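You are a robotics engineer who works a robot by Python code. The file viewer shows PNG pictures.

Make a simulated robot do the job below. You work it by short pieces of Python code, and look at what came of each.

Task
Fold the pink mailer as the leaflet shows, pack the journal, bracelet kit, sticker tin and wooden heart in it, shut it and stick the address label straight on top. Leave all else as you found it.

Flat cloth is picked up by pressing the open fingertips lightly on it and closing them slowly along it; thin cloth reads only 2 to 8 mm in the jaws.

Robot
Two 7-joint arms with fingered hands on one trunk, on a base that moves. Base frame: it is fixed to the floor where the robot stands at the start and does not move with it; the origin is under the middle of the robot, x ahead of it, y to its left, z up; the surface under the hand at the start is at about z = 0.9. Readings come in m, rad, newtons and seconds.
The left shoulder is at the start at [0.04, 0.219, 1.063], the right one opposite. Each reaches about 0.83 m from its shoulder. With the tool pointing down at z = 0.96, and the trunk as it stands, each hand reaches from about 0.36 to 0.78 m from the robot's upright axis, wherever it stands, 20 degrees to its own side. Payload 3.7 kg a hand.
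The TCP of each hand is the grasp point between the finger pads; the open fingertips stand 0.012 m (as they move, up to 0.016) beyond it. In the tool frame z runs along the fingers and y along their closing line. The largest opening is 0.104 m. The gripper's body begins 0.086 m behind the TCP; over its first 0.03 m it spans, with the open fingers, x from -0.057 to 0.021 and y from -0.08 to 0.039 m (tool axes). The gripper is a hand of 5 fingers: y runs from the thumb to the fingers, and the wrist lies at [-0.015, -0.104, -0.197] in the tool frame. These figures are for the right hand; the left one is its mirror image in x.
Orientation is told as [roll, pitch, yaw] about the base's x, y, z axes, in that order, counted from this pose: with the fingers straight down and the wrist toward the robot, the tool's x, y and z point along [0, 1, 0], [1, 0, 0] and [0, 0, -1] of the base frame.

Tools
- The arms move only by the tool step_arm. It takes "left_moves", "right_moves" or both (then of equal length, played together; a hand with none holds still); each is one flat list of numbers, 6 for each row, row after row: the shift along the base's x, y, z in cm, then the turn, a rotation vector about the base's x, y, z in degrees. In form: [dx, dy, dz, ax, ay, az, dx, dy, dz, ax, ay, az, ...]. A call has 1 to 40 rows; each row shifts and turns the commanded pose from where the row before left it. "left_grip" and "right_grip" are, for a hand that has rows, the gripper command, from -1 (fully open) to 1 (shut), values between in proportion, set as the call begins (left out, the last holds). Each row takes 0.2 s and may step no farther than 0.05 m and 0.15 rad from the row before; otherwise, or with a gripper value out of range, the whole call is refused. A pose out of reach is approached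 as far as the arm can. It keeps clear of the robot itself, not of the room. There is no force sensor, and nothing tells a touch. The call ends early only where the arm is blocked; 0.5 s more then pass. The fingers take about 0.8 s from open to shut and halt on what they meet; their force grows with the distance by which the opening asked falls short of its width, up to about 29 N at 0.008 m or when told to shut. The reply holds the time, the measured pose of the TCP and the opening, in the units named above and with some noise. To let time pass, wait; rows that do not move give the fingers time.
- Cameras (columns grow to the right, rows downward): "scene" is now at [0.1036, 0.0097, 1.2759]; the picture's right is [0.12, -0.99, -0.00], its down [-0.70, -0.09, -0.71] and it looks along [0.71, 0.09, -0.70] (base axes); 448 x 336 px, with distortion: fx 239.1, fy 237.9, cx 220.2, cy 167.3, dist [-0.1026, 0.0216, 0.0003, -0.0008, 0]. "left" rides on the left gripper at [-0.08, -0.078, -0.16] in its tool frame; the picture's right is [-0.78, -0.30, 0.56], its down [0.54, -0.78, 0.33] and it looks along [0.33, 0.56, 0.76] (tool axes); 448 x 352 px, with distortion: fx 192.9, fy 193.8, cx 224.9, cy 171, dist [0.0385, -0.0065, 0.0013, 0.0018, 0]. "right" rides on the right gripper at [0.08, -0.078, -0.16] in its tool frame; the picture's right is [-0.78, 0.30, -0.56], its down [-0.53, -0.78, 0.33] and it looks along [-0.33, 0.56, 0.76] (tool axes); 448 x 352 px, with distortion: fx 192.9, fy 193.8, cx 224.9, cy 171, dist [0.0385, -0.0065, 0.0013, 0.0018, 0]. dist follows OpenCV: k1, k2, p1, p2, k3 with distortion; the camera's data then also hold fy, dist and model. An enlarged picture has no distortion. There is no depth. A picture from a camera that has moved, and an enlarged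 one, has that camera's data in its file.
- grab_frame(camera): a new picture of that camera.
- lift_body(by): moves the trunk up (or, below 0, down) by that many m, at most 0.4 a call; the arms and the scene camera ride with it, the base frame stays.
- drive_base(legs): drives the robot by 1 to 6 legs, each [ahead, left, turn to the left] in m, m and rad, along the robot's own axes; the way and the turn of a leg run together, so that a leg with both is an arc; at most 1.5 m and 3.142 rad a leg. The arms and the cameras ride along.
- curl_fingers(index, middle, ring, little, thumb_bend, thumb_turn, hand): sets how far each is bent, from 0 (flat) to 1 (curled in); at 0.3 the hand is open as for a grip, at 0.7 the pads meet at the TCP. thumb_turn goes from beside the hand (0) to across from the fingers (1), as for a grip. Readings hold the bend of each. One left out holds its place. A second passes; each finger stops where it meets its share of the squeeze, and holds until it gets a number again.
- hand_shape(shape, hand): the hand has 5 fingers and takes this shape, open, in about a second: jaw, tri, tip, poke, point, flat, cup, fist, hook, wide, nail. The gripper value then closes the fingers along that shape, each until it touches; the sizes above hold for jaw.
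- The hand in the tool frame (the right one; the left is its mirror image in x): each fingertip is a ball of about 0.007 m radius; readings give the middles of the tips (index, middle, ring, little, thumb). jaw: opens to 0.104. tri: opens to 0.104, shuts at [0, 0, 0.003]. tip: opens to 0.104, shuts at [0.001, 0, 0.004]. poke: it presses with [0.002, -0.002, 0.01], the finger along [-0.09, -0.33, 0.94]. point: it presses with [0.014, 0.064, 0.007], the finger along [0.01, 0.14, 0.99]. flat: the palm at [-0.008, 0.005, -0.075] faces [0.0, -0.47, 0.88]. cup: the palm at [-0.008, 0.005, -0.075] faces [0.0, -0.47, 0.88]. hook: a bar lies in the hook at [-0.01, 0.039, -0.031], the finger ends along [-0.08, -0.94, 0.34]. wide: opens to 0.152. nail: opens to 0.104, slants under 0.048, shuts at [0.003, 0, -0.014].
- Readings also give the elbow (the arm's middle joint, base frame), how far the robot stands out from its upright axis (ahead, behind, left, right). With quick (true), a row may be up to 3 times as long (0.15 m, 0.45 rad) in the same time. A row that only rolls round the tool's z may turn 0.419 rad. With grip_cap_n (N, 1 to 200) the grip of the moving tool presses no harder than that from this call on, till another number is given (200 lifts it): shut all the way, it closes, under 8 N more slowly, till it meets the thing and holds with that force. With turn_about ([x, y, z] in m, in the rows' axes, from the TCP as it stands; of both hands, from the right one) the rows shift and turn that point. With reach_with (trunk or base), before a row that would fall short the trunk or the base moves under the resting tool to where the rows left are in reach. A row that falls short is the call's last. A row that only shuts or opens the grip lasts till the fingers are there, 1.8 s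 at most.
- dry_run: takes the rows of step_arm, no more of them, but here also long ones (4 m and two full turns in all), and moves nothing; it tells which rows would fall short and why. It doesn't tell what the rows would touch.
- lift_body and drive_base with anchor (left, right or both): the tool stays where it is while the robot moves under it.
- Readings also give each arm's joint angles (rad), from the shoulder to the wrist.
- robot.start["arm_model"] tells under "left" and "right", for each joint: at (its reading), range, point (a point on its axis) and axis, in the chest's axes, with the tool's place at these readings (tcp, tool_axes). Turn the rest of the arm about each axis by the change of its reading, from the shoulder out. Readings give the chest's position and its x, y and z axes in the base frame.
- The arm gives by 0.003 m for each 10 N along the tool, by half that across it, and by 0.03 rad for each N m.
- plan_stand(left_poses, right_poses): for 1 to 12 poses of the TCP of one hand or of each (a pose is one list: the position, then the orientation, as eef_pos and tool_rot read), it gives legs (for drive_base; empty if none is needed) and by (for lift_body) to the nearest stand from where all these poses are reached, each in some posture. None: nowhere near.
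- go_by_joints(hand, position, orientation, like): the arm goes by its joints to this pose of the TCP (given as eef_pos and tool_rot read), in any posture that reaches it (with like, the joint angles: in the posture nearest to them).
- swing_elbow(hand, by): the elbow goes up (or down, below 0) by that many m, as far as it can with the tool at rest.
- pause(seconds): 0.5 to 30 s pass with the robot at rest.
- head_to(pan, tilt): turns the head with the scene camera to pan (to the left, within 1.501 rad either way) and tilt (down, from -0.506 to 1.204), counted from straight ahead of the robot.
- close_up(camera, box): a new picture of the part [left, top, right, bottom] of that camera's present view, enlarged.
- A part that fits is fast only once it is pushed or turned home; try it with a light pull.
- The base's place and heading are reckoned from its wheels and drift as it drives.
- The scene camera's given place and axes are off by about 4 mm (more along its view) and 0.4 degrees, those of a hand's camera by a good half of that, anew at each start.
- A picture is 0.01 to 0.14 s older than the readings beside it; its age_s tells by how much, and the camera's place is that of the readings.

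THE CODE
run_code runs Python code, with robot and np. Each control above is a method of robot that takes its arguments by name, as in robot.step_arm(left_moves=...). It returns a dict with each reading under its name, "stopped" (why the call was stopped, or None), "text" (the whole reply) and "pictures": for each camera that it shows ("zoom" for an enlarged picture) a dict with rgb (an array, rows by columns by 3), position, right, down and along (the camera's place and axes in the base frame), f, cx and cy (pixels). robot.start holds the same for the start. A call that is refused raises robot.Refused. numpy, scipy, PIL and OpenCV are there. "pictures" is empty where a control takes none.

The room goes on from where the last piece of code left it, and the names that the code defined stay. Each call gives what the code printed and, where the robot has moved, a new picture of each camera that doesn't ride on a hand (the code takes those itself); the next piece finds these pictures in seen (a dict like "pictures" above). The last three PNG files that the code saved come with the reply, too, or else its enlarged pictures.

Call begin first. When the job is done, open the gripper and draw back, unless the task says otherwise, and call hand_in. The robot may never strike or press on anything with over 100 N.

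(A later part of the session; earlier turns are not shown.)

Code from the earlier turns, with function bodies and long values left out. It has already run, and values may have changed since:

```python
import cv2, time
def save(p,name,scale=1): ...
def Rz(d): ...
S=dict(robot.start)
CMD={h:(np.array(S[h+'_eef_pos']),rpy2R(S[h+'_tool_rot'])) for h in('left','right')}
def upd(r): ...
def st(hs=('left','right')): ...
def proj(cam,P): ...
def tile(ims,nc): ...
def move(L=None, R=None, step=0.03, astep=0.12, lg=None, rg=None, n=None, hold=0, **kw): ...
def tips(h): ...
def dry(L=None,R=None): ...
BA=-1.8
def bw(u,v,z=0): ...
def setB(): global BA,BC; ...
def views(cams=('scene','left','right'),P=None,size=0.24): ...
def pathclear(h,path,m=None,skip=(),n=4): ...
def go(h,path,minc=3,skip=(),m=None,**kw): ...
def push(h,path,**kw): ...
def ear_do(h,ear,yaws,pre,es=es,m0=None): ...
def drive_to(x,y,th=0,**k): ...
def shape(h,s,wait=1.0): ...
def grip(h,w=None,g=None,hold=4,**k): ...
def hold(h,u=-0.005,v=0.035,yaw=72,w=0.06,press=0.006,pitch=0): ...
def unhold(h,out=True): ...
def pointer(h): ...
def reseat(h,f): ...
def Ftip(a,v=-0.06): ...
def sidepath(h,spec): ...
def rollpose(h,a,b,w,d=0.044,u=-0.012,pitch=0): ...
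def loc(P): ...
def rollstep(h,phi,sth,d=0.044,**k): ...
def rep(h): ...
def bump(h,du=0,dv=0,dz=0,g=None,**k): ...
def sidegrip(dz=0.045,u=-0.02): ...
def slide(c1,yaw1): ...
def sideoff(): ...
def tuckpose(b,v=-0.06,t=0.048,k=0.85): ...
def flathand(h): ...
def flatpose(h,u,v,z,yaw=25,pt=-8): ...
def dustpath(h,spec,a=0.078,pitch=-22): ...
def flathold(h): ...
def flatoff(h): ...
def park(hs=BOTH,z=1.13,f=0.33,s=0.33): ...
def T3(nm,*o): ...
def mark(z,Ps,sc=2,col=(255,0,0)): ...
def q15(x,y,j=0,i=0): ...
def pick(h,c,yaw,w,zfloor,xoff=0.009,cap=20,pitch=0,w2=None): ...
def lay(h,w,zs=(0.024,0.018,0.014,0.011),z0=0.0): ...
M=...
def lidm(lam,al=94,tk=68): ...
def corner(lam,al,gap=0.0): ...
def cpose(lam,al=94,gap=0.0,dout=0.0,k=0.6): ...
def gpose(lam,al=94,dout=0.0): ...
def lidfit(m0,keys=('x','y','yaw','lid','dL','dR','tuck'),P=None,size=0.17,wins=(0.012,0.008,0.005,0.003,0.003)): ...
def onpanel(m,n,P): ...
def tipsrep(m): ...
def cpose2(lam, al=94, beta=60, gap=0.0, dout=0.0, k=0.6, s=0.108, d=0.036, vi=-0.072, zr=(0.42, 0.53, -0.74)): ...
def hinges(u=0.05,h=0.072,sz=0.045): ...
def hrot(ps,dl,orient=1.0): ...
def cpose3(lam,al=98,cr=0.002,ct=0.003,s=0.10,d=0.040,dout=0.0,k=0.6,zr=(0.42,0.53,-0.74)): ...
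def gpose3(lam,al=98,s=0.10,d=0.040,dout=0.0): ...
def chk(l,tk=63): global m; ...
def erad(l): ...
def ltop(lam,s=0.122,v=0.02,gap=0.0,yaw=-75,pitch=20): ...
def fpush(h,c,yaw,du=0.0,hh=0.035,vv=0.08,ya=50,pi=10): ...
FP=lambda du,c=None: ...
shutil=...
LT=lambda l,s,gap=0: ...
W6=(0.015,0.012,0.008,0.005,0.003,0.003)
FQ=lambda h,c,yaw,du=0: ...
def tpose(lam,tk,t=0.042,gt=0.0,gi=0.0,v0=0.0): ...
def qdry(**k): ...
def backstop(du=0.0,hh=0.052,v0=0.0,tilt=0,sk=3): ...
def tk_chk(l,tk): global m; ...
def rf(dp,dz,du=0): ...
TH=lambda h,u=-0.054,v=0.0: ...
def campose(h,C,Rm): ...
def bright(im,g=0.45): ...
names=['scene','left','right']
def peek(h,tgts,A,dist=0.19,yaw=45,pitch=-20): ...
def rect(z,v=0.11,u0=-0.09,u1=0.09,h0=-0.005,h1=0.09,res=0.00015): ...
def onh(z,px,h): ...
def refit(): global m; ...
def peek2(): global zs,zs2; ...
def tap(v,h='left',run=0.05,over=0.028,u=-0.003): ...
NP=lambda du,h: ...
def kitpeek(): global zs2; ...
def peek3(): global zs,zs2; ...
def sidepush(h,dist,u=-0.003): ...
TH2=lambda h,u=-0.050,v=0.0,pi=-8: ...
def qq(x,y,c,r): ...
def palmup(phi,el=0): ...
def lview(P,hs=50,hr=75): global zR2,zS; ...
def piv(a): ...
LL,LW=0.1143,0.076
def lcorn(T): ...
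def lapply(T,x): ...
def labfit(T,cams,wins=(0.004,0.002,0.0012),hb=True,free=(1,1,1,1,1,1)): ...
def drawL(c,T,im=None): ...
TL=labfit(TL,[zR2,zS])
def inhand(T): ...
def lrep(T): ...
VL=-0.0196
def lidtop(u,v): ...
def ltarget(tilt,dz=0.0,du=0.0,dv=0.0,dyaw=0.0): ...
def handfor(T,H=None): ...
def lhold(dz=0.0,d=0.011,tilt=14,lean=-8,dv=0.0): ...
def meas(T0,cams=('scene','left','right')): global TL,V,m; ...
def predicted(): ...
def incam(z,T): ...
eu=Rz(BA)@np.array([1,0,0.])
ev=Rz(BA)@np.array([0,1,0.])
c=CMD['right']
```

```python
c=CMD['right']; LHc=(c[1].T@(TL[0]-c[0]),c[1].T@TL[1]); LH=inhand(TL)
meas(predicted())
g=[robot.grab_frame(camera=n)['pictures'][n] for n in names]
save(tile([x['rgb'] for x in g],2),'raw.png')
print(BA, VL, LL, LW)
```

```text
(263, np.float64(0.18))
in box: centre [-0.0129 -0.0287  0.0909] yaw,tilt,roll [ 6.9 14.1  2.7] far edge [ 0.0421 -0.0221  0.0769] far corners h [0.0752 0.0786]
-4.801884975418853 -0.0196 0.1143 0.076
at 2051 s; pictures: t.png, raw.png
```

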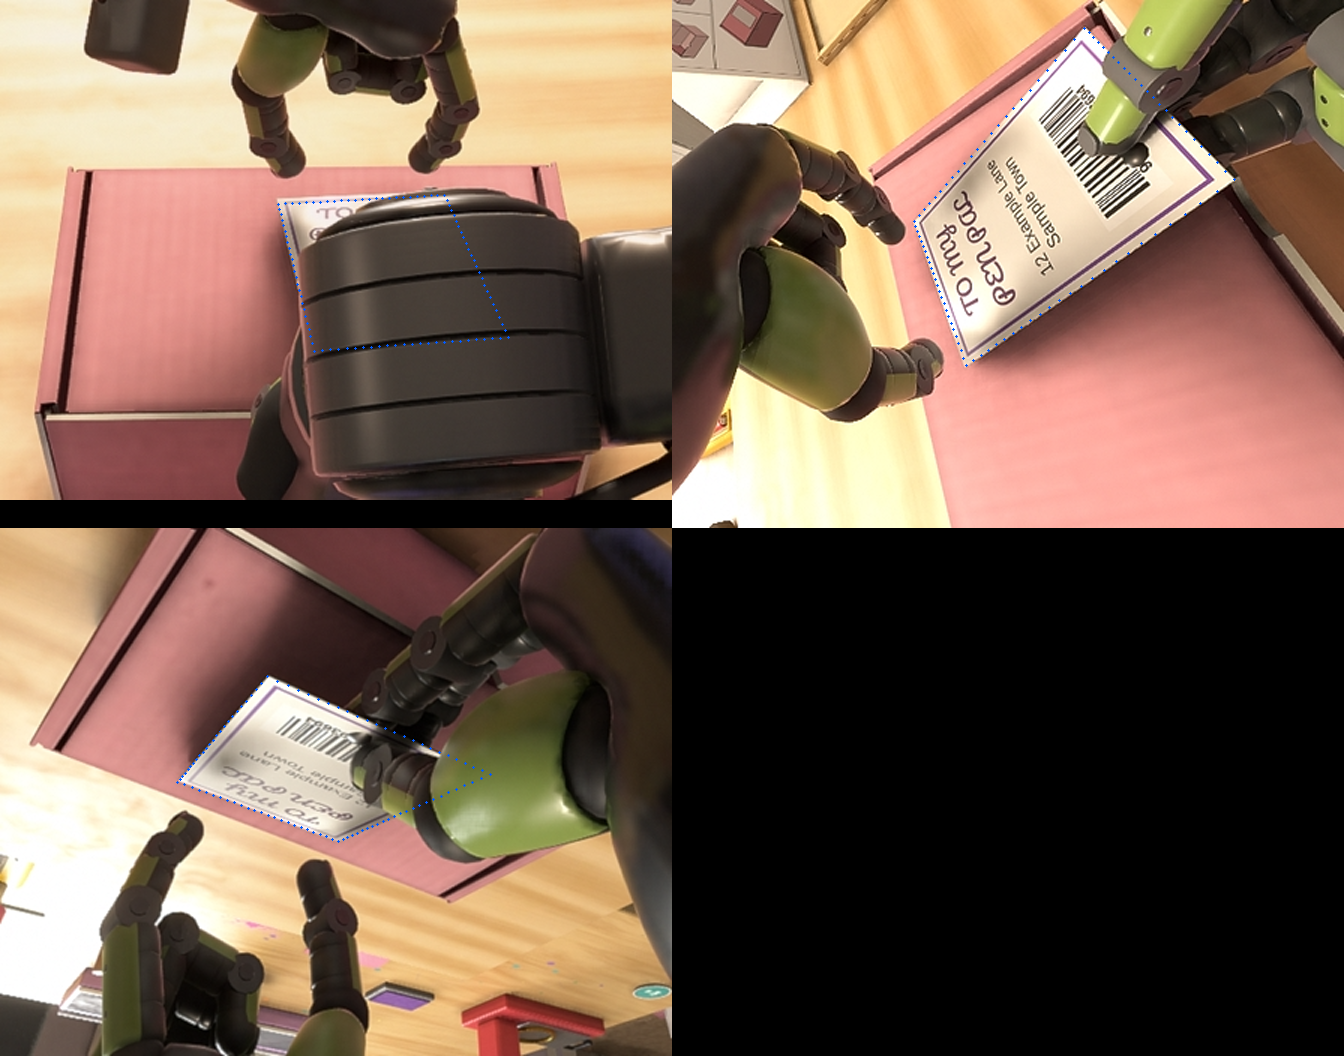

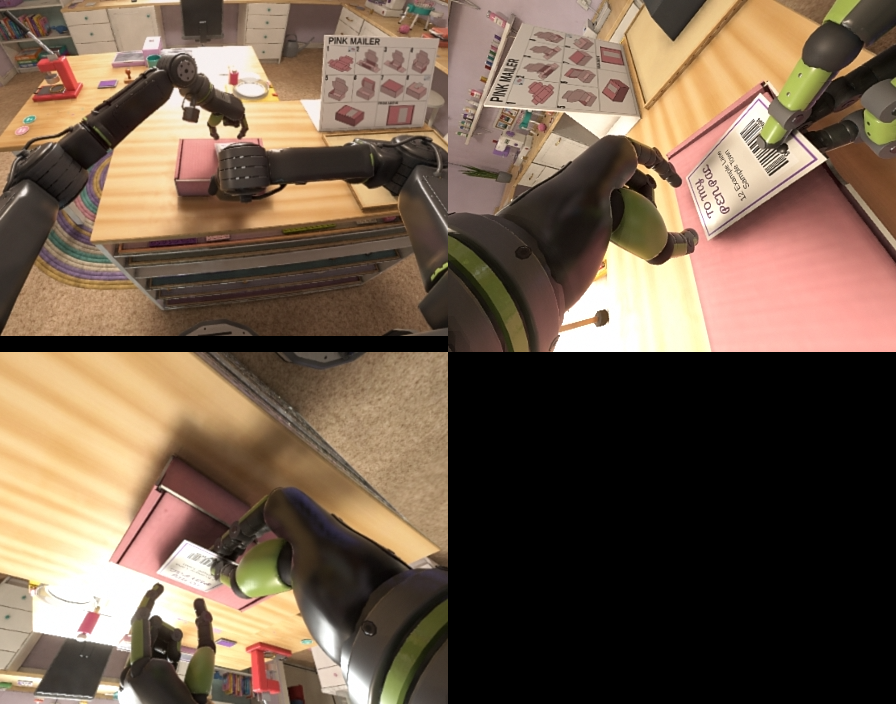

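```python
move(L=lhold(dz=0.022,d=-0.012,tilt=0),step=0.01)
c=CMD['right']; LHc=(c[1].T@(TL[0]-c[0]),c[1].T@TL[1]); LH=inhand(TL)
tgt=handfor(ltarget(14,dz=0.008),LHc)
print(tgt[0]-c[0], dry(R=tgt))
```

```text
every row is in reach
[0.0163 0.0128 0.0005] True
at 2052 s; pictures: scene
```

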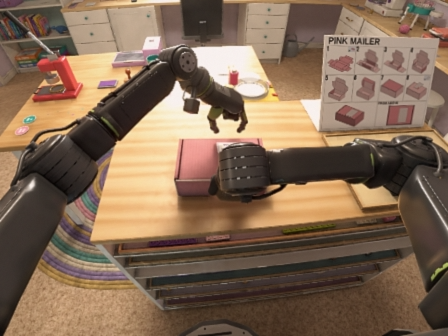

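```python
move(R=tgt,step=0.004,astep=0.03)
meas(predicted())
m=lidfit(dict(M),keys=('x','y','yaw'),P=bw(-0.01,0,0.06),size=0.17,wins=W6); print({k:round(m[k],4) for k in('x','y','yaw')})
z=robot.close_up(camera='scene',box=[318,28,448,138])['pictures']['zoom']; save(z['rgb'],'leaf.png')
```

```text
(218, np.float64(0.24))
in box: centre [ 0.0021 -0.0217  0.0927] yaw,tilt,roll [-2.2 11.9  2.7] far edge [ 0.058  -0.0239  0.0809] far corners h [0.0792 0.0826]
{'x': 0.527, 'y': 0.3119, 'yaw': -5.4} n 117 med 0.83
lean 92.9
{'x': 0.527, 'y': 0.3119, 'yaw': -5.4106}
at 2054 s; pictures: scene, t.png, leaf.png
```

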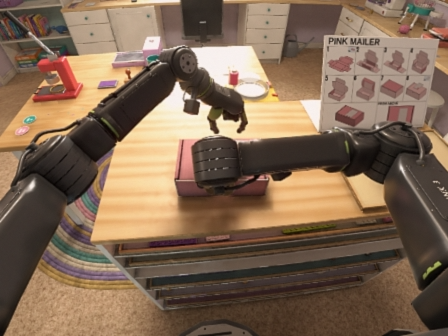

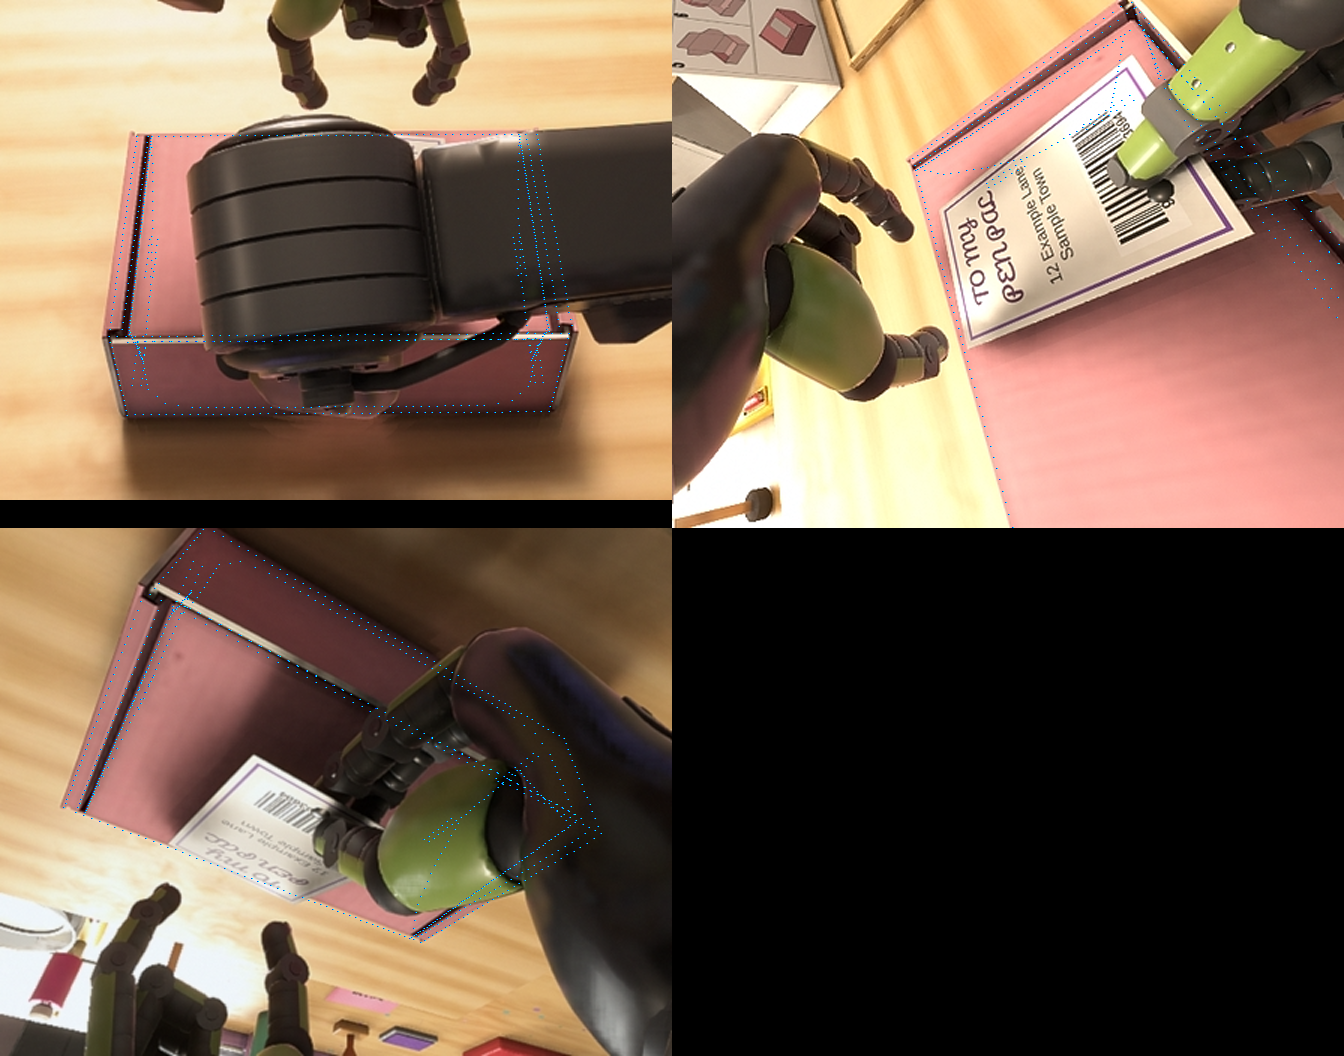

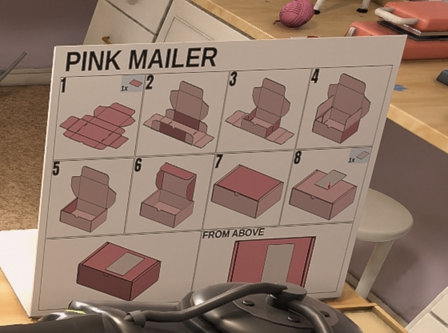

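```python
M.update(x=0.5262,y=0.3116,yaw=-5.35); setB(); print(BA)
for it in range(2):
    c=CMD['right']; LHc=(c[1].T@(TL[0]-c[0]),c[1].T@TL[1]); LH=inhand(TL)
    tgt=handfor(ltarget(14,dz=0.005,du=-0.001),LHc)
    move(R=tgt,step=0.003,astep=0.02,hold=2)
    meas(predicted())
print([loc(t).round(4) for t in tips('right')])
```

```text
-5.35
(223, np.float64(0.27))
in box: centre [ 0.0016 -0.0202  0.0879] yaw,tilt,roll [-0.5 14.3 -0.2] far edge [ 0.057  -0.0207  0.0738] far corners h [0.074  0.0737]
(237, np.float64(0.18))
in box: centre [ 0.0009 -0.0188  0.0888] yaw,tilt,roll [ 0.4 14.6 -0.4] far edge [ 0.0562 -0.0185  0.0743] far corners h [0.0746 0.0741]
[array([-0.0429, -0.0194,  0.0953]), array([-0.0418, -0.003 ,  0.0954]), array([-0.1029,  0.0172,  0.1246]), array([-0.1068,  0.0307,  0.1277]), array([-0.0392, -0.0116,  0.1052])]
at 2056 s; pictures: scene, t.png
```

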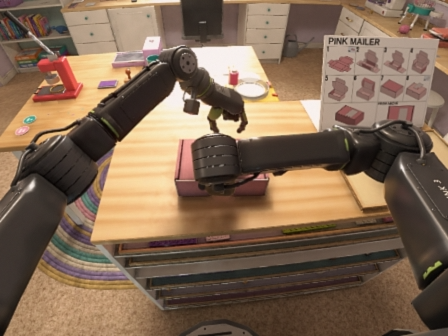

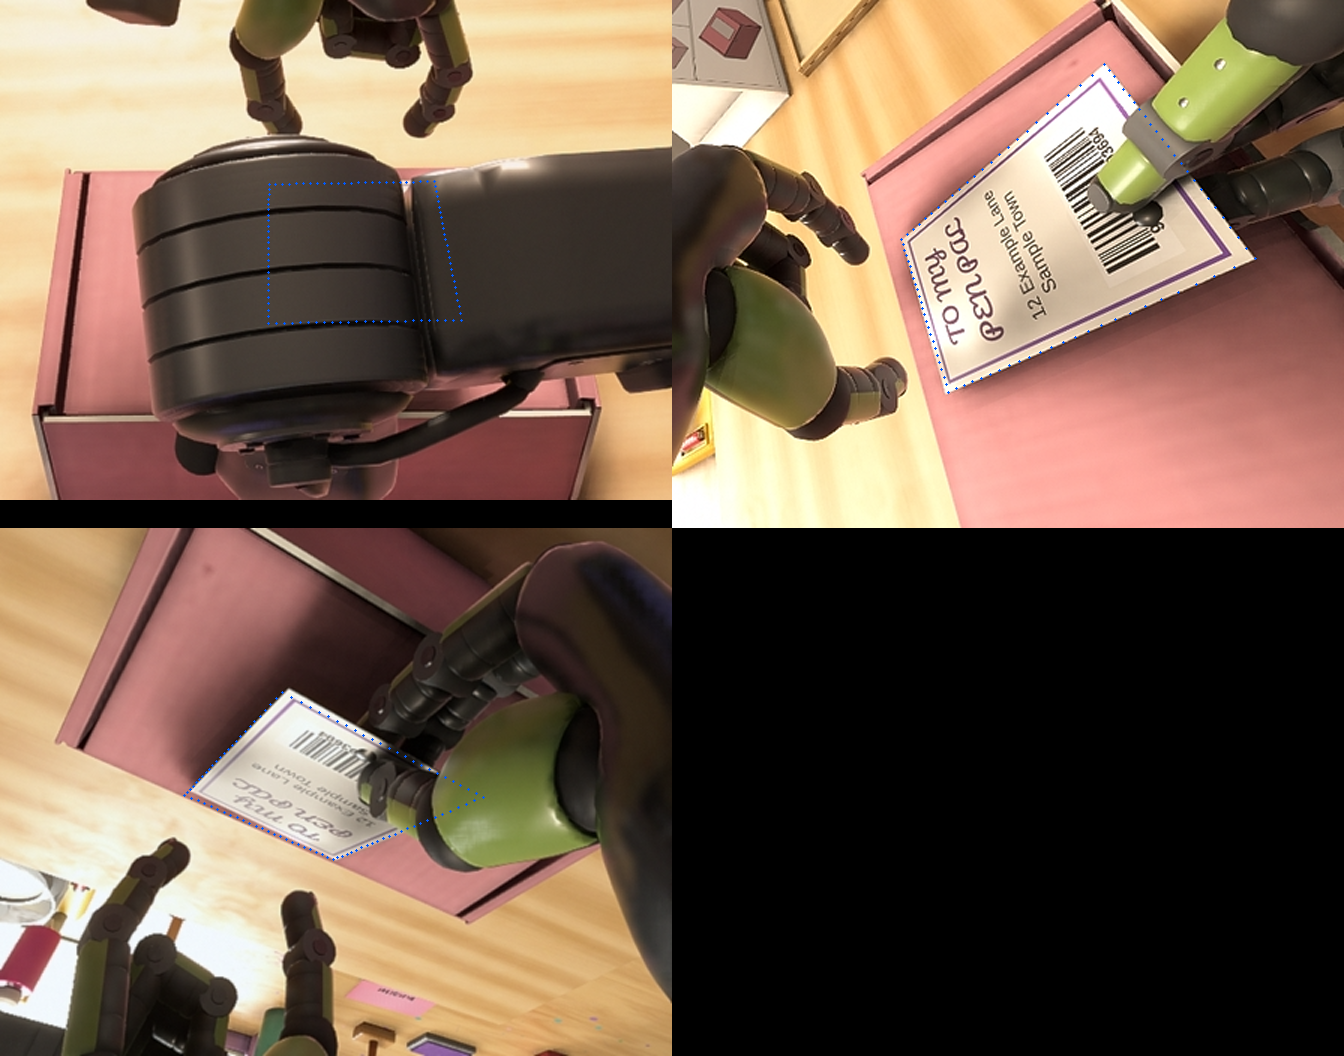

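```python
move(L=lhold(dz=0.008,d=-0.008,tilt=0),step=0.005)
meas(predicted())
print([loc(t).round(4) for t in tips('left')])
```

```text
(224, np.float64(0.26))
in box: centre [ 0.0012 -0.0184  0.0881] yaw,tilt,roll [ 0.4 14.9 -0.3] far edge [ 0.0565 -0.0181  0.0733] far corners h [0.0735 0.0732]
[array([ 0.0667, -0.0475,  0.0838]), array([ 0.0704, -0.0082,  0.1469]), array([ 0.084 , -0.0046,  0.1521]), array([ 0.0936, -0.0031,  0.1586]), array([0.0665, 0.0118, 0.0838])]
at 2057 s; pictures: scene, t.png
```

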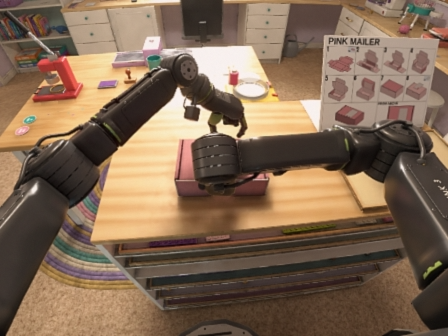

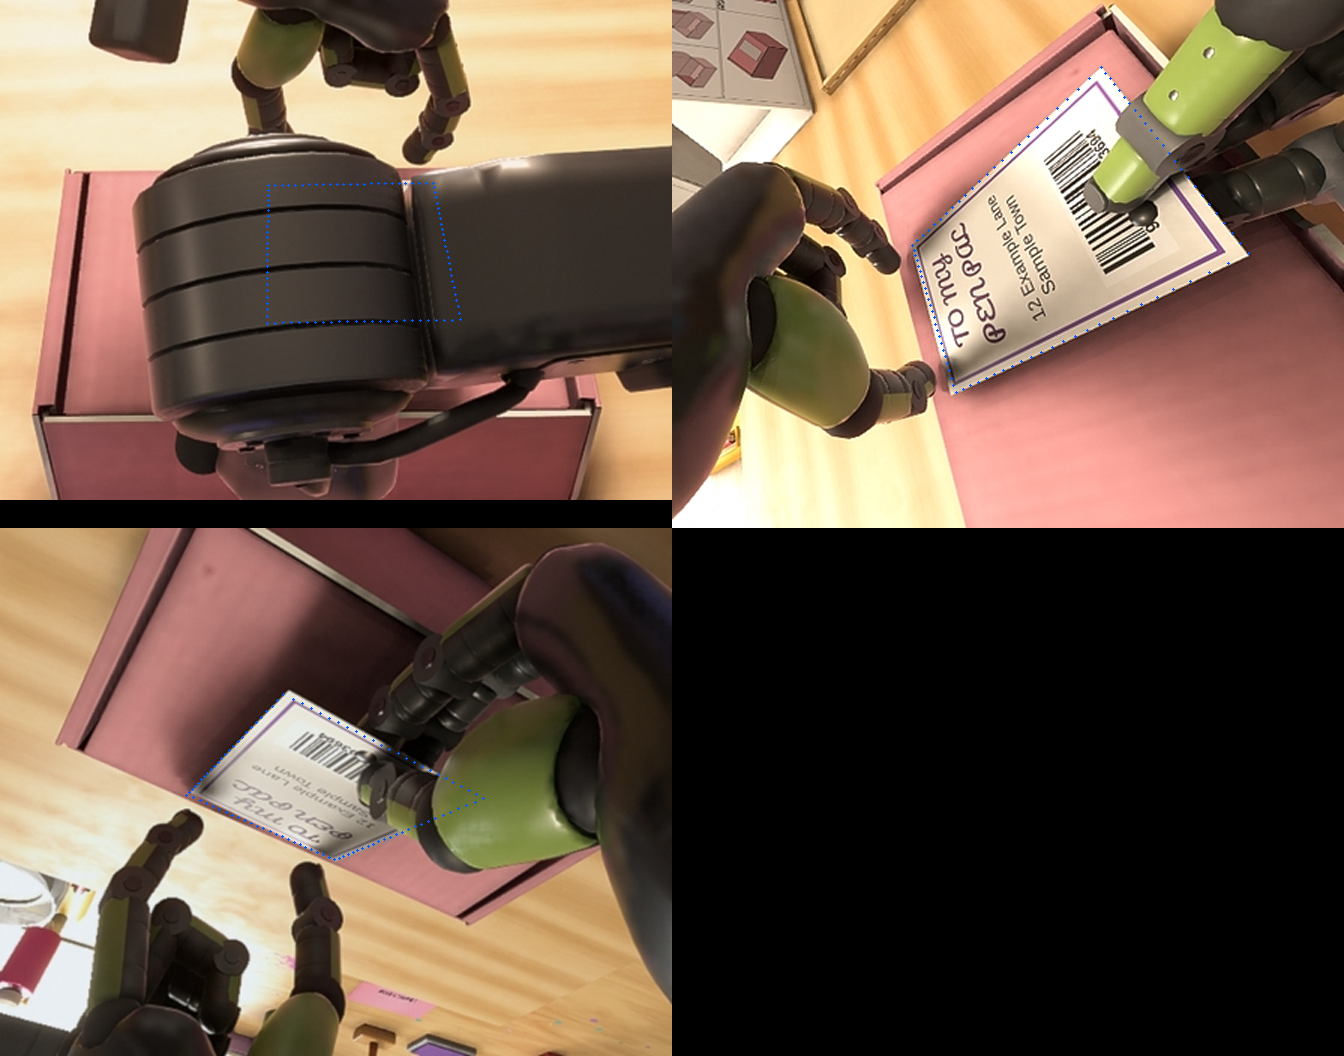

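```python
c=CMD['right']; move(R=(c[0]+np.array([0,0,-0.003])-0.0005*ev,c[1]),step=0.001)
c=CMD['left']; move(L=(c[0]+np.array([0,0,-0.005])-0.003*eu-0.001*ev,c[1]),step=0.0015,hold=2)
meas(predicted())
print([loc(t).round(4) for t in tips('left')]); print([loc(t).round(4) for t in tips('right')])
```

```text
(236, np.float64(0.17))
in box: centre [-0.0002 -0.0184  0.086 ] yaw,tilt,roll [ 0.3 14.2 -0.3] far edge [ 0.0552 -0.0182  0.072 ] far corners h [0.0722 0.0718]
[array([ 0.0621, -0.0484,  0.0802]), array([ 0.0658, -0.009 ,  0.1433]), array([ 0.0794, -0.0055,  0.1485]), array([ 0.0889, -0.004 ,  0.155 ]), array([0.0619, 0.0109, 0.0802])]
[array([-0.0434, -0.0208,  0.0934]), array([-0.0417, -0.0035,  0.093 ]), array([-0.1034,  0.0158,  0.1227]), array([-0.1073,  0.0293,  0.1258]), array([-0.0405, -0.0124,  0.1032])]
at 2059 s; pictures: scene, t.png
```

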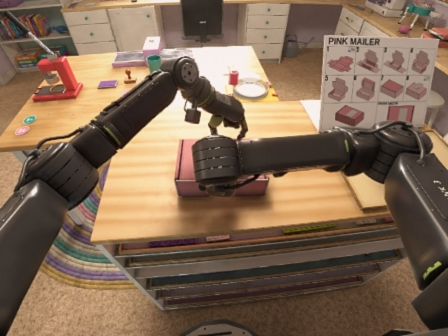

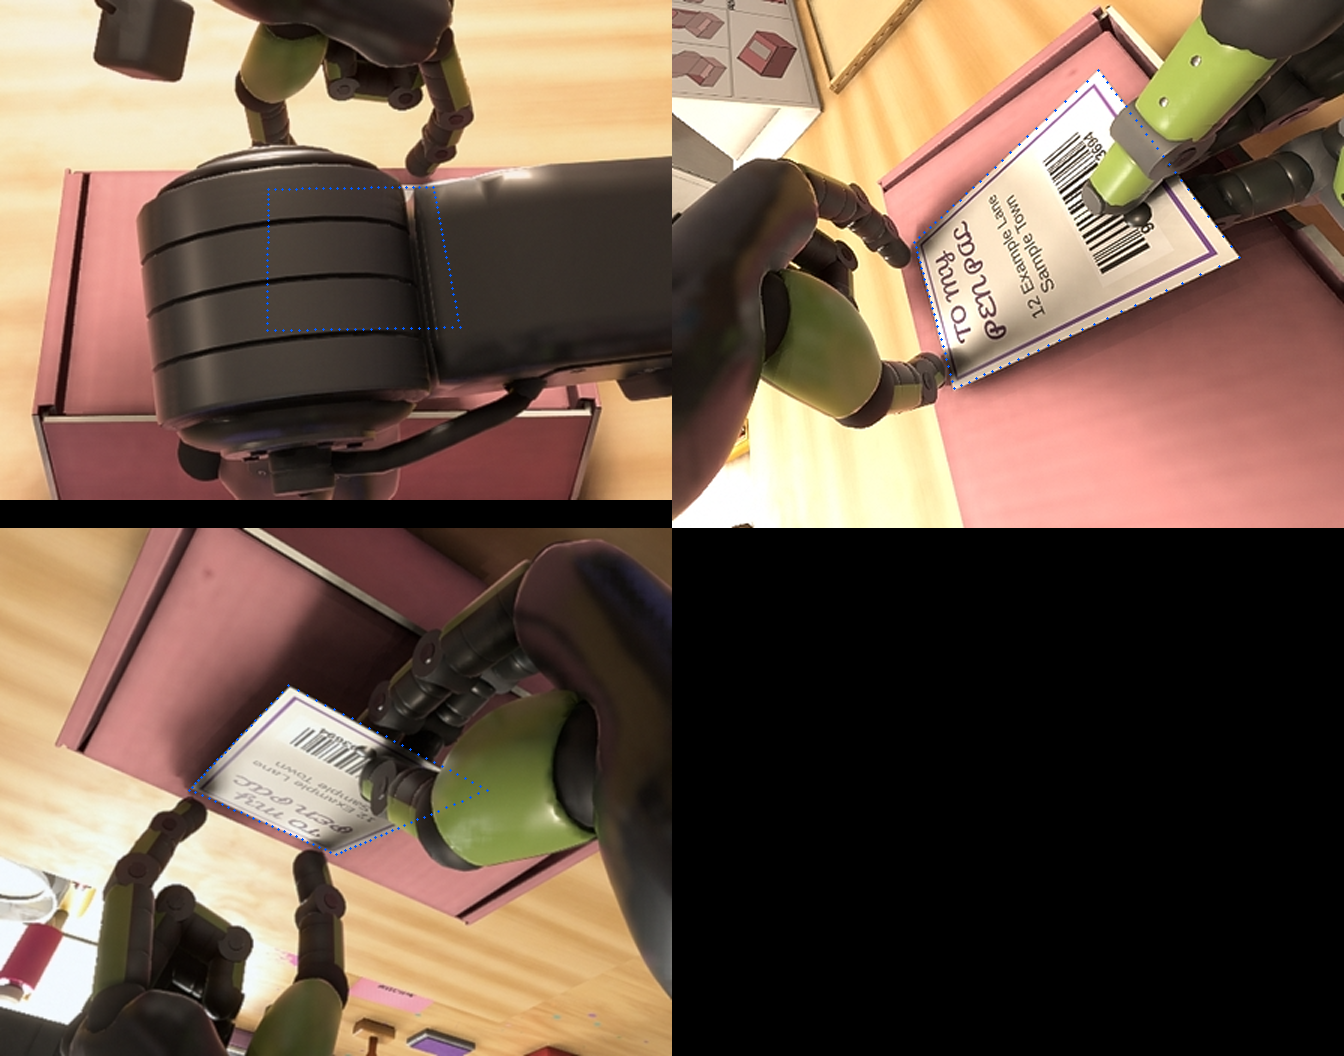

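```python
cR=CMD['right']; cL=CMD['left']
move(R=(cR[0]+np.array([0,0,-0.002])+0.001*eu,cR[1]),L=(cL[0]+np.array([0,0,-0.002]),cL[1]),step=0.001,hold=2)
meas(predicted())
print([loc(t).round(4) for t in tips('left')]); print([loc(t).round(4) for t in tips('right')])
T1=TL
upd(robot.curl_fingers(hand='right',thumb_bend=0.56))
meas(T1)
print([loc(t).round(4) for t in tips('right')])
```

```text
(238, np.float64(0.27))
in box: centre [ 0.0011 -0.0184  0.0829] yaw,tilt,roll [ 0.4 13.6 -0.3] far edge [ 0.0567 -0.0181  0.0694] far corners h [0.0696 0.0692]
[array([ 0.0632, -0.048 ,  0.0778]), array([ 0.0668, -0.0086,  0.1409]), array([ 0.0804, -0.0051,  0.1461]), array([ 0.09  , -0.0036,  0.1526]), array([0.0629, 0.0113, 0.0778])]
[array([-0.0422, -0.0186,  0.0912]), array([-0.0406, -0.0013,  0.0908]), array([-0.1024,  0.018 ,  0.1205]), array([-0.1062,  0.0315,  0.1236]), array([-0.0395, -0.0102,  0.101 ])]
(215, np.float64(0.29))
in box: centre [ 0.0021 -0.0196  0.0808] yaw,tilt,roll [-0.8 13.8 -2.5] far edge [ 0.0576 -0.0203  0.0672] far corners h [0.0688 0.0655]
[array([-0.0421, -0.0188,  0.0912]), array([-0.04  , -0.0022,  0.0915]), array([-0.1022,  0.0179,  0.1205]), array([-0.1063,  0.0303,  0.1231]), array([-0.0332, -0.01  ,  0.1167])]
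at 2061 s; pictures: scene, t.png
```

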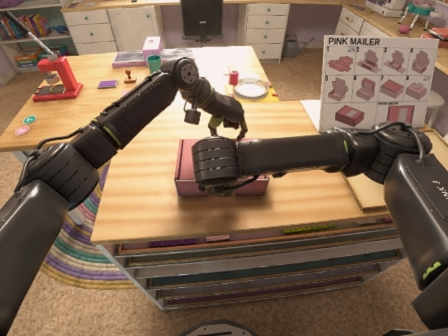

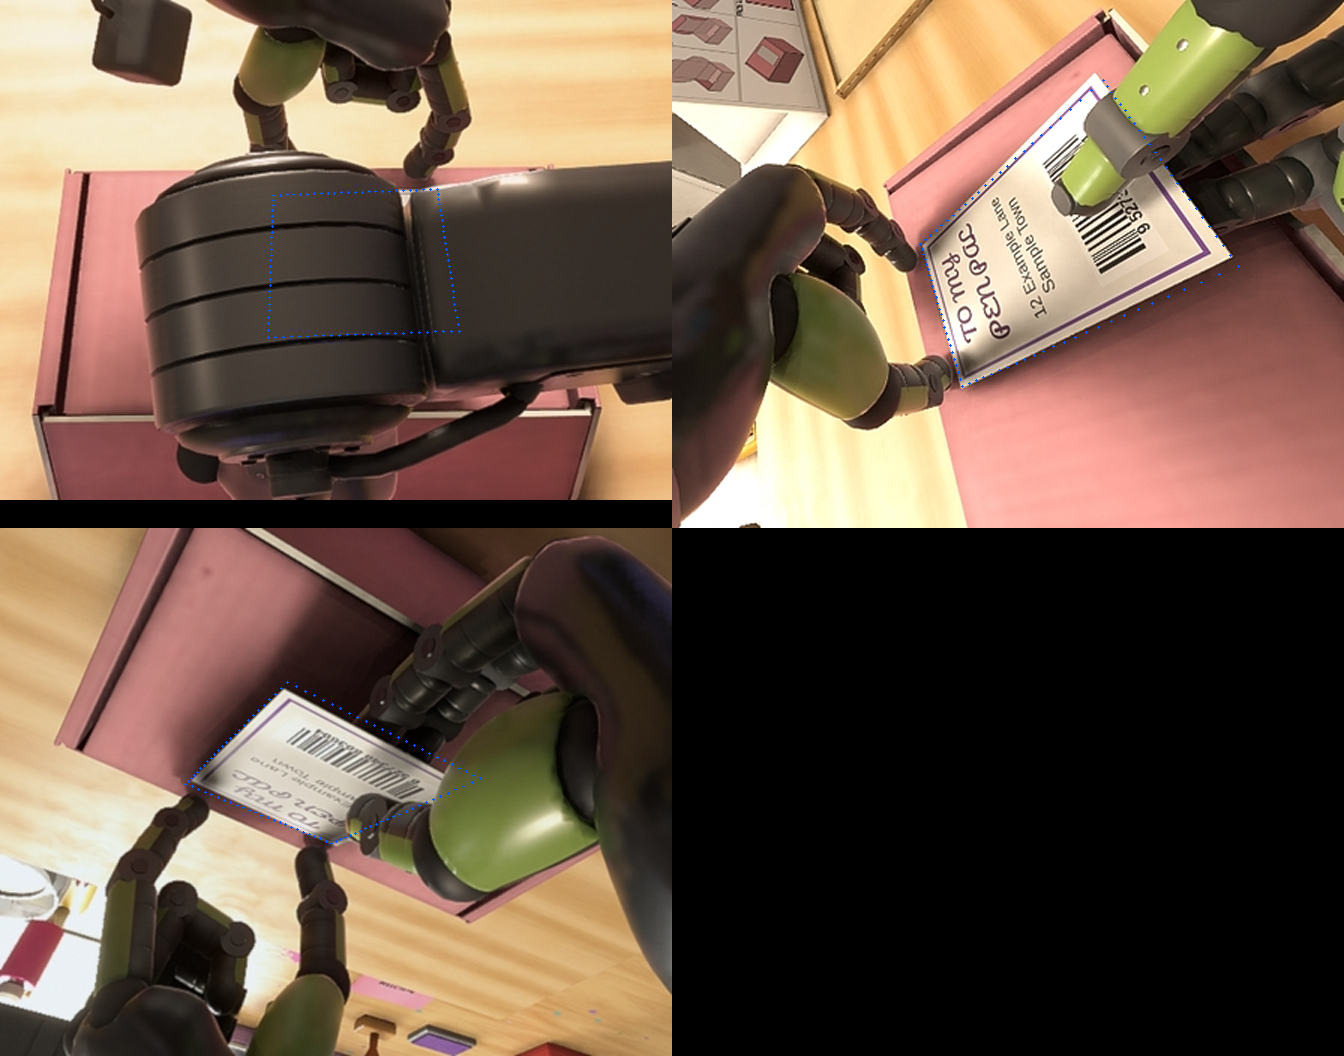

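```python
for du in (0.002,0.004):
    meas(ltarget(13,dz=-0.001,du=du,dv=0.001))
```

```text
(218, np.float64(0.23))
in box: centre [ 0.003  -0.0201  0.0793] yaw,tilt,roll [ 2.1 13.7  1.6] far edge [ 0.0585 -0.0181  0.0657] far corners h [0.0647 0.0667]
(225, np.float64(0.41))
in box: centre [ 0.0031 -0.0191  0.0817] yaw,tilt,roll [ 0.9 15.9  1.8] far edge [ 0.0581 -0.0182  0.066 ] far corners h [0.0649 0.0672]
at 2061 s; pictures: t.png
```

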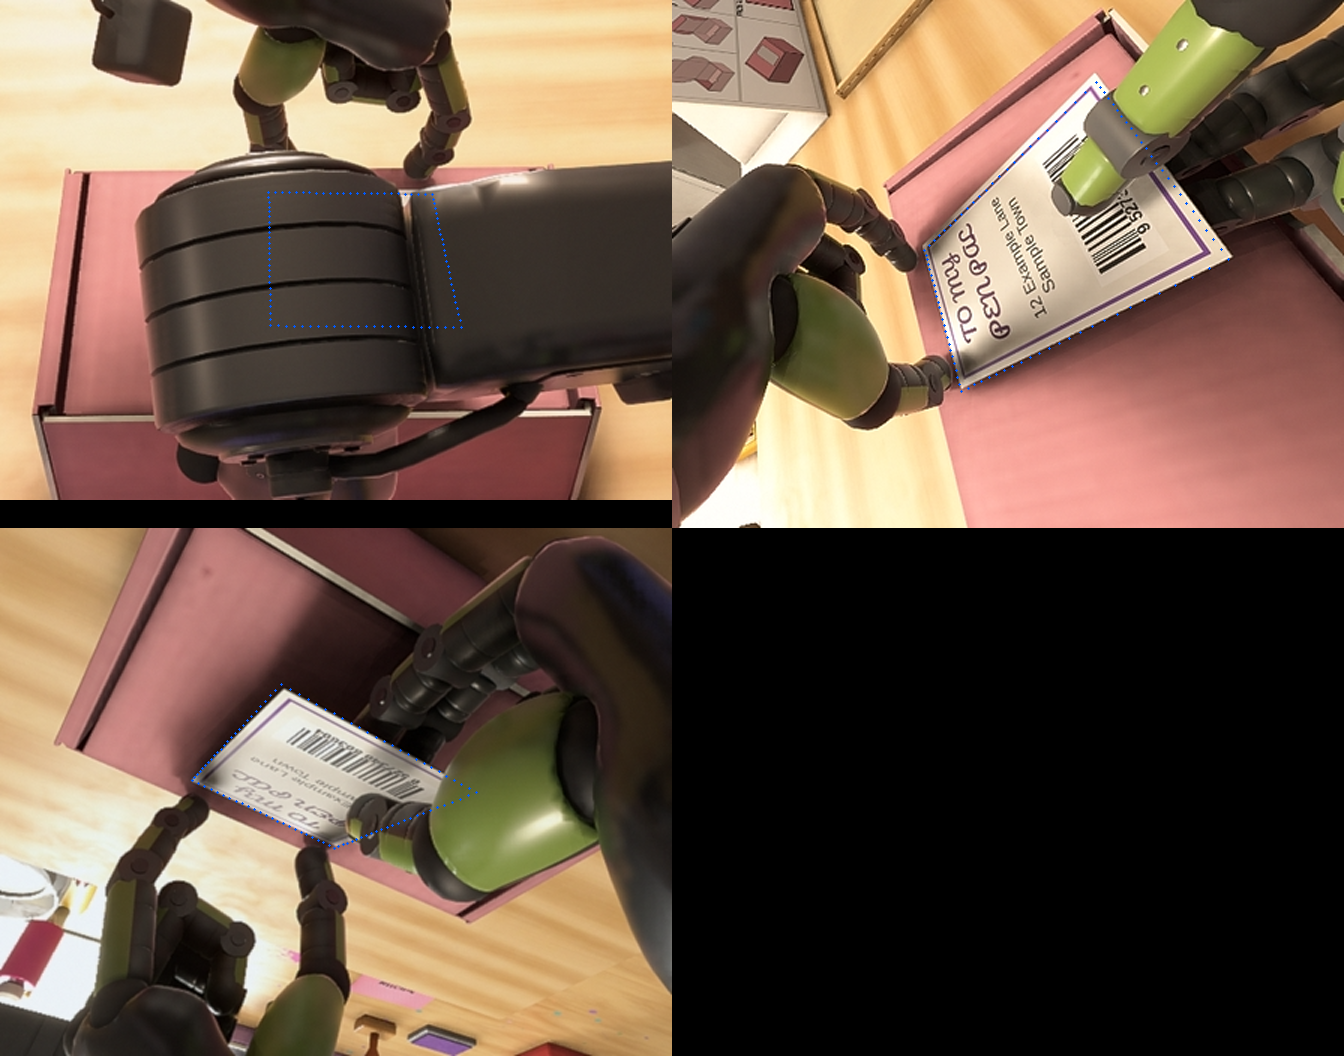

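```python
Z=views(('left','right'),P=bw(0.055,-0.018,0.07),size=0.06)
save(tile([bright(z['rgb']) if False else z['rgb'] for z in Z],2),'t.png')
```

```text
at 2061 s; pictures: t.png
```

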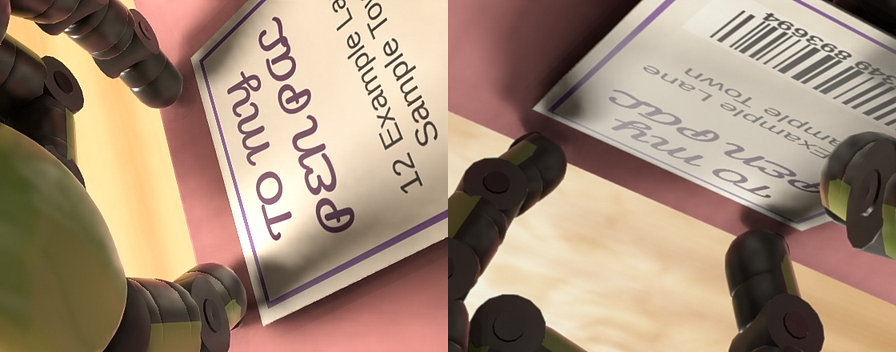

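```python
cR=CMD['right']; move(R=(cR[0]-0.008*eu,cR[1]),step=0.002,hold=1)
meas(ltarget(13,dz=-0.001,du=0.0,dv=0.001))
print([loc(t).round(4) for t in tips('right')])
```

```text
(219, np.float64(0.25))
in box: centre [ 0.0014 -0.0171  0.0822] yaw,tilt,roll [ 0.7 15.   0.5] far edge [ 0.0566 -0.0165  0.0673] far corners h [0.067  0.0677]
[array([-0.049 , -0.0201,  0.0909]), array([-0.0469, -0.0035,  0.0912]), array([-0.1091,  0.0165,  0.1202]), array([-0.1132,  0.0289,  0.1229]), array([-0.0389, -0.01  ,  0.1177])]
at 2063 s; pictures: scene, t.png
```

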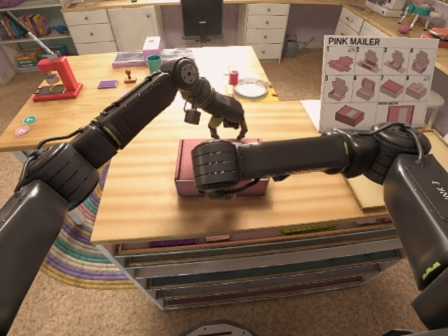

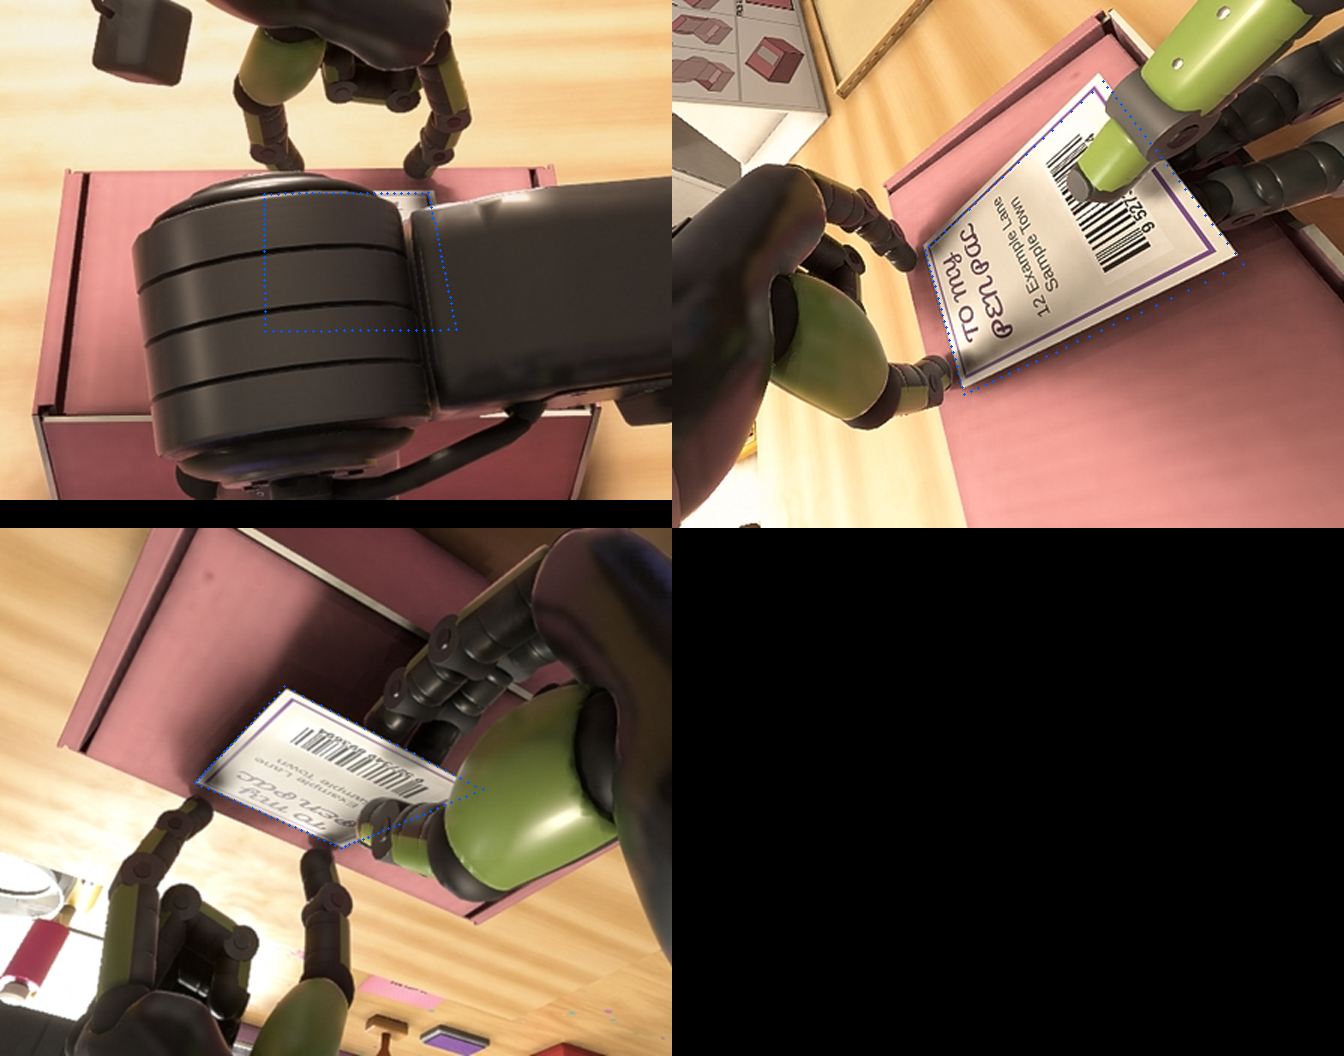

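```python
cR=CMD['right']; move(R=(cR[0]-0.008*eu,cR[1]),step=0.002,hold=1)
Z1=views(('left',),P=bw(0,-0.01,0.085),size=0.14)
cR=CMD['right']; move(R=(cR[0]-0.010*eu,cR[1]),step=0.0015,hold=1)
Z2=views(('left',),P=bw(0,-0.01,0.085),size=0.14)
save(tile([Z1[0]['rgb'],Z2[0]['rgb']],2),'u.png')
meas(ltarget(-2,dz=0.0,du=0.0,dv=0.001))
print([loc(t).round(4) for t in tips('right')])
```

```text
(274, np.float64(0.16))
in box: centre [ 0.001  -0.0175  0.0666] yaw,tilt,roll [-2.  -2.1 -0.3] far edge [ 0.058  -0.0194  0.0686] far corners h [0.0688 0.0685]
[array([-0.0668, -0.0194,  0.0903]), array([-0.0667, -0.0019,  0.0909]), array([-0.1269,  0.0171,  0.1196]), array([-0.131 ,  0.0295,  0.1223]), array([-0.0567, -0.0093,  0.1171])]
at 2066 s; pictures: scene, u.png, t.png
```

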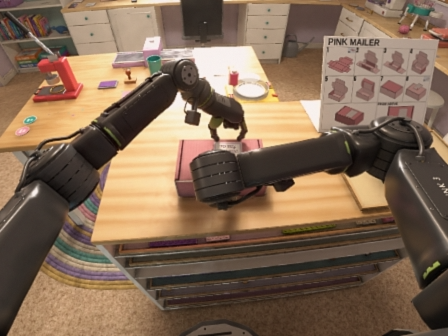

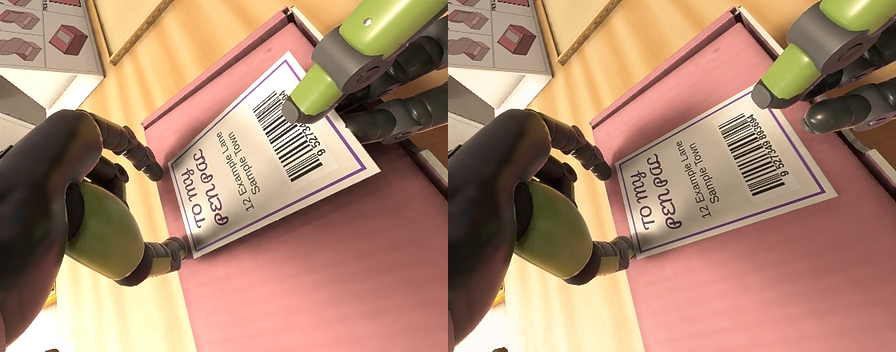

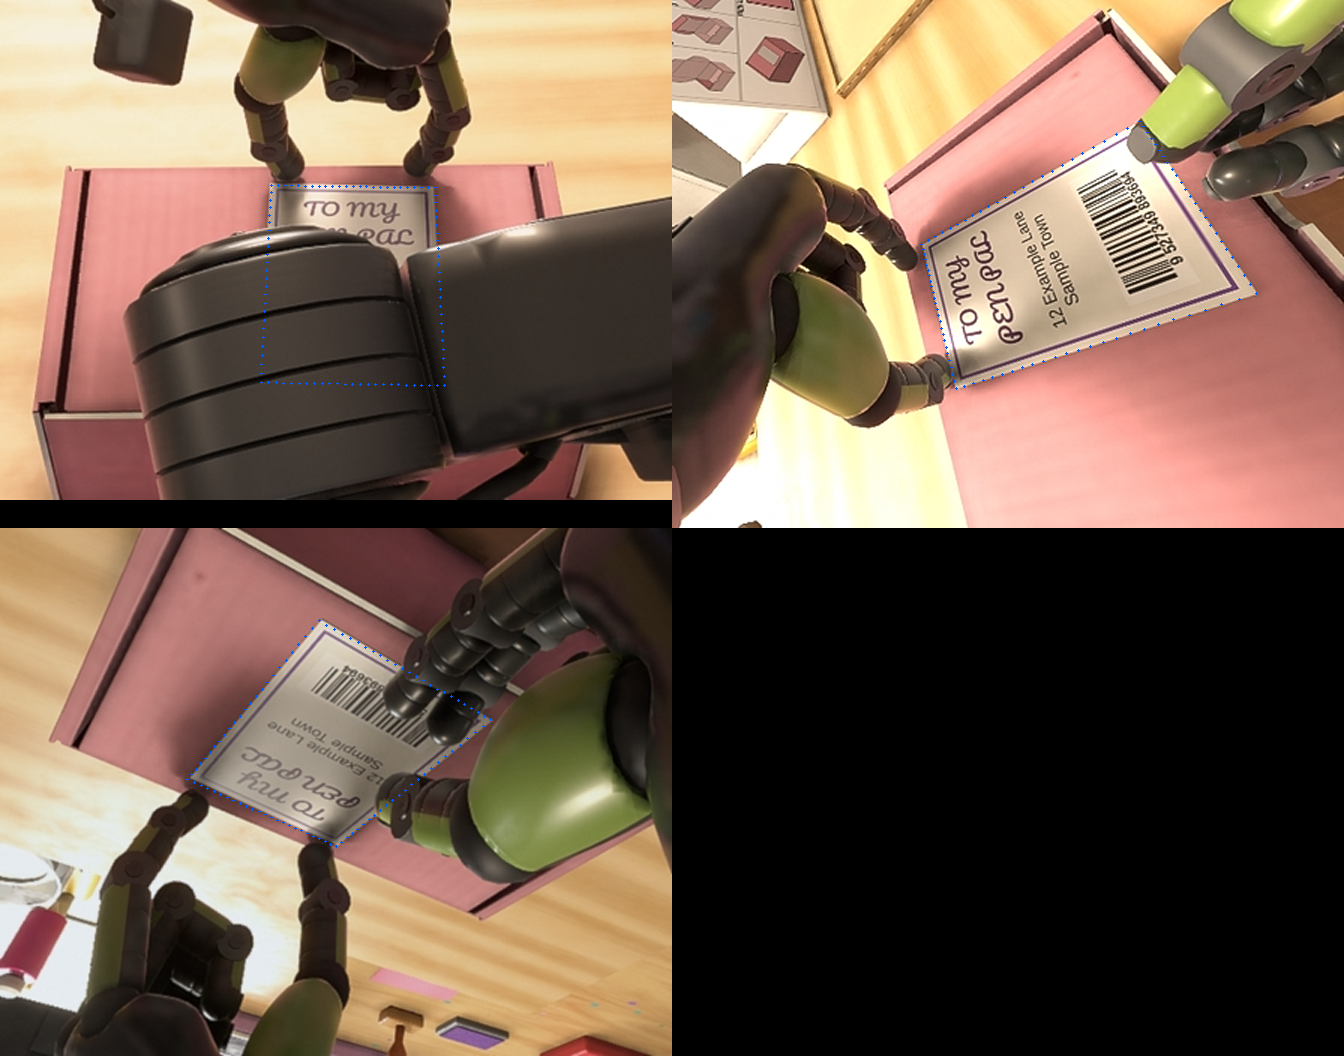

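```python
cR=CMD['right']
path=[(cR[0]-0.015*eu+np.array([0,0,0.02]),cR[1]),(cR[0]-0.015*eu-0.17*ev+np.array([0,0,0.05]),cR[1])]
print(pathclear('right',path,None,())); print(dry(R=path))
```

```text
(17, 'F:f0', 0)
every row is in reach
True
at 2066 s; pictures: scene
```

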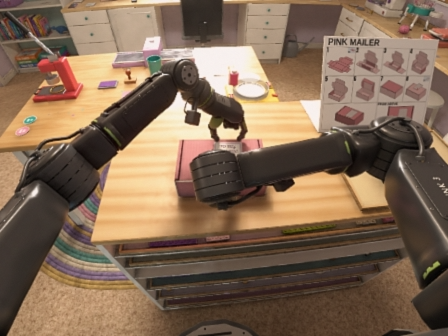

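```python
move(R=path,step=0.015)
cL=CMD['left']; move(L=(cL[0]+np.array([0,0,0.02])+0.004*eu,cL[1]),step=0.004,hold=2)
meas(TL)
def rect(c,h0=0.0667,slope=0.037,U=0.095,Vv=0.145,ppm=4000):
    us=np.arange(U,-U,-1/ppm); vs=np.arange(Vv,-Vv,-1/ppm); UU,VV=np.meshgrid(us,vs,indexing='ij')
    P=bw(0,0,0)[None,None]+UU[...,None]*eu+VV[...,None]*ev+(h0+slope*UU)[...,None]*np.array([0,0,1.])
    uv=proj(c,P.reshape(-1,3)).reshape(UU.shape+(2,)).astype(np.float32)
    return cv2.remap(c['rgb'],uv[...,0],uv[...,1],cv2.INTER_CUBIC)
Z=views(('scene',),P=bw(0,0,0.067),size=0.15)
save(rect(Z[0]),'u.png')
```

```text
(279, np.float64(0.18))
in box: centre [ 0.0011 -0.0164  0.0669] yaw,tilt,roll [-2.1 -0.7 -1.5] far edge [ 0.0582 -0.0185  0.0677] far corners h [0.0687 0.0666]
at 2071 s; pictures: scene, t.png, u.png
```

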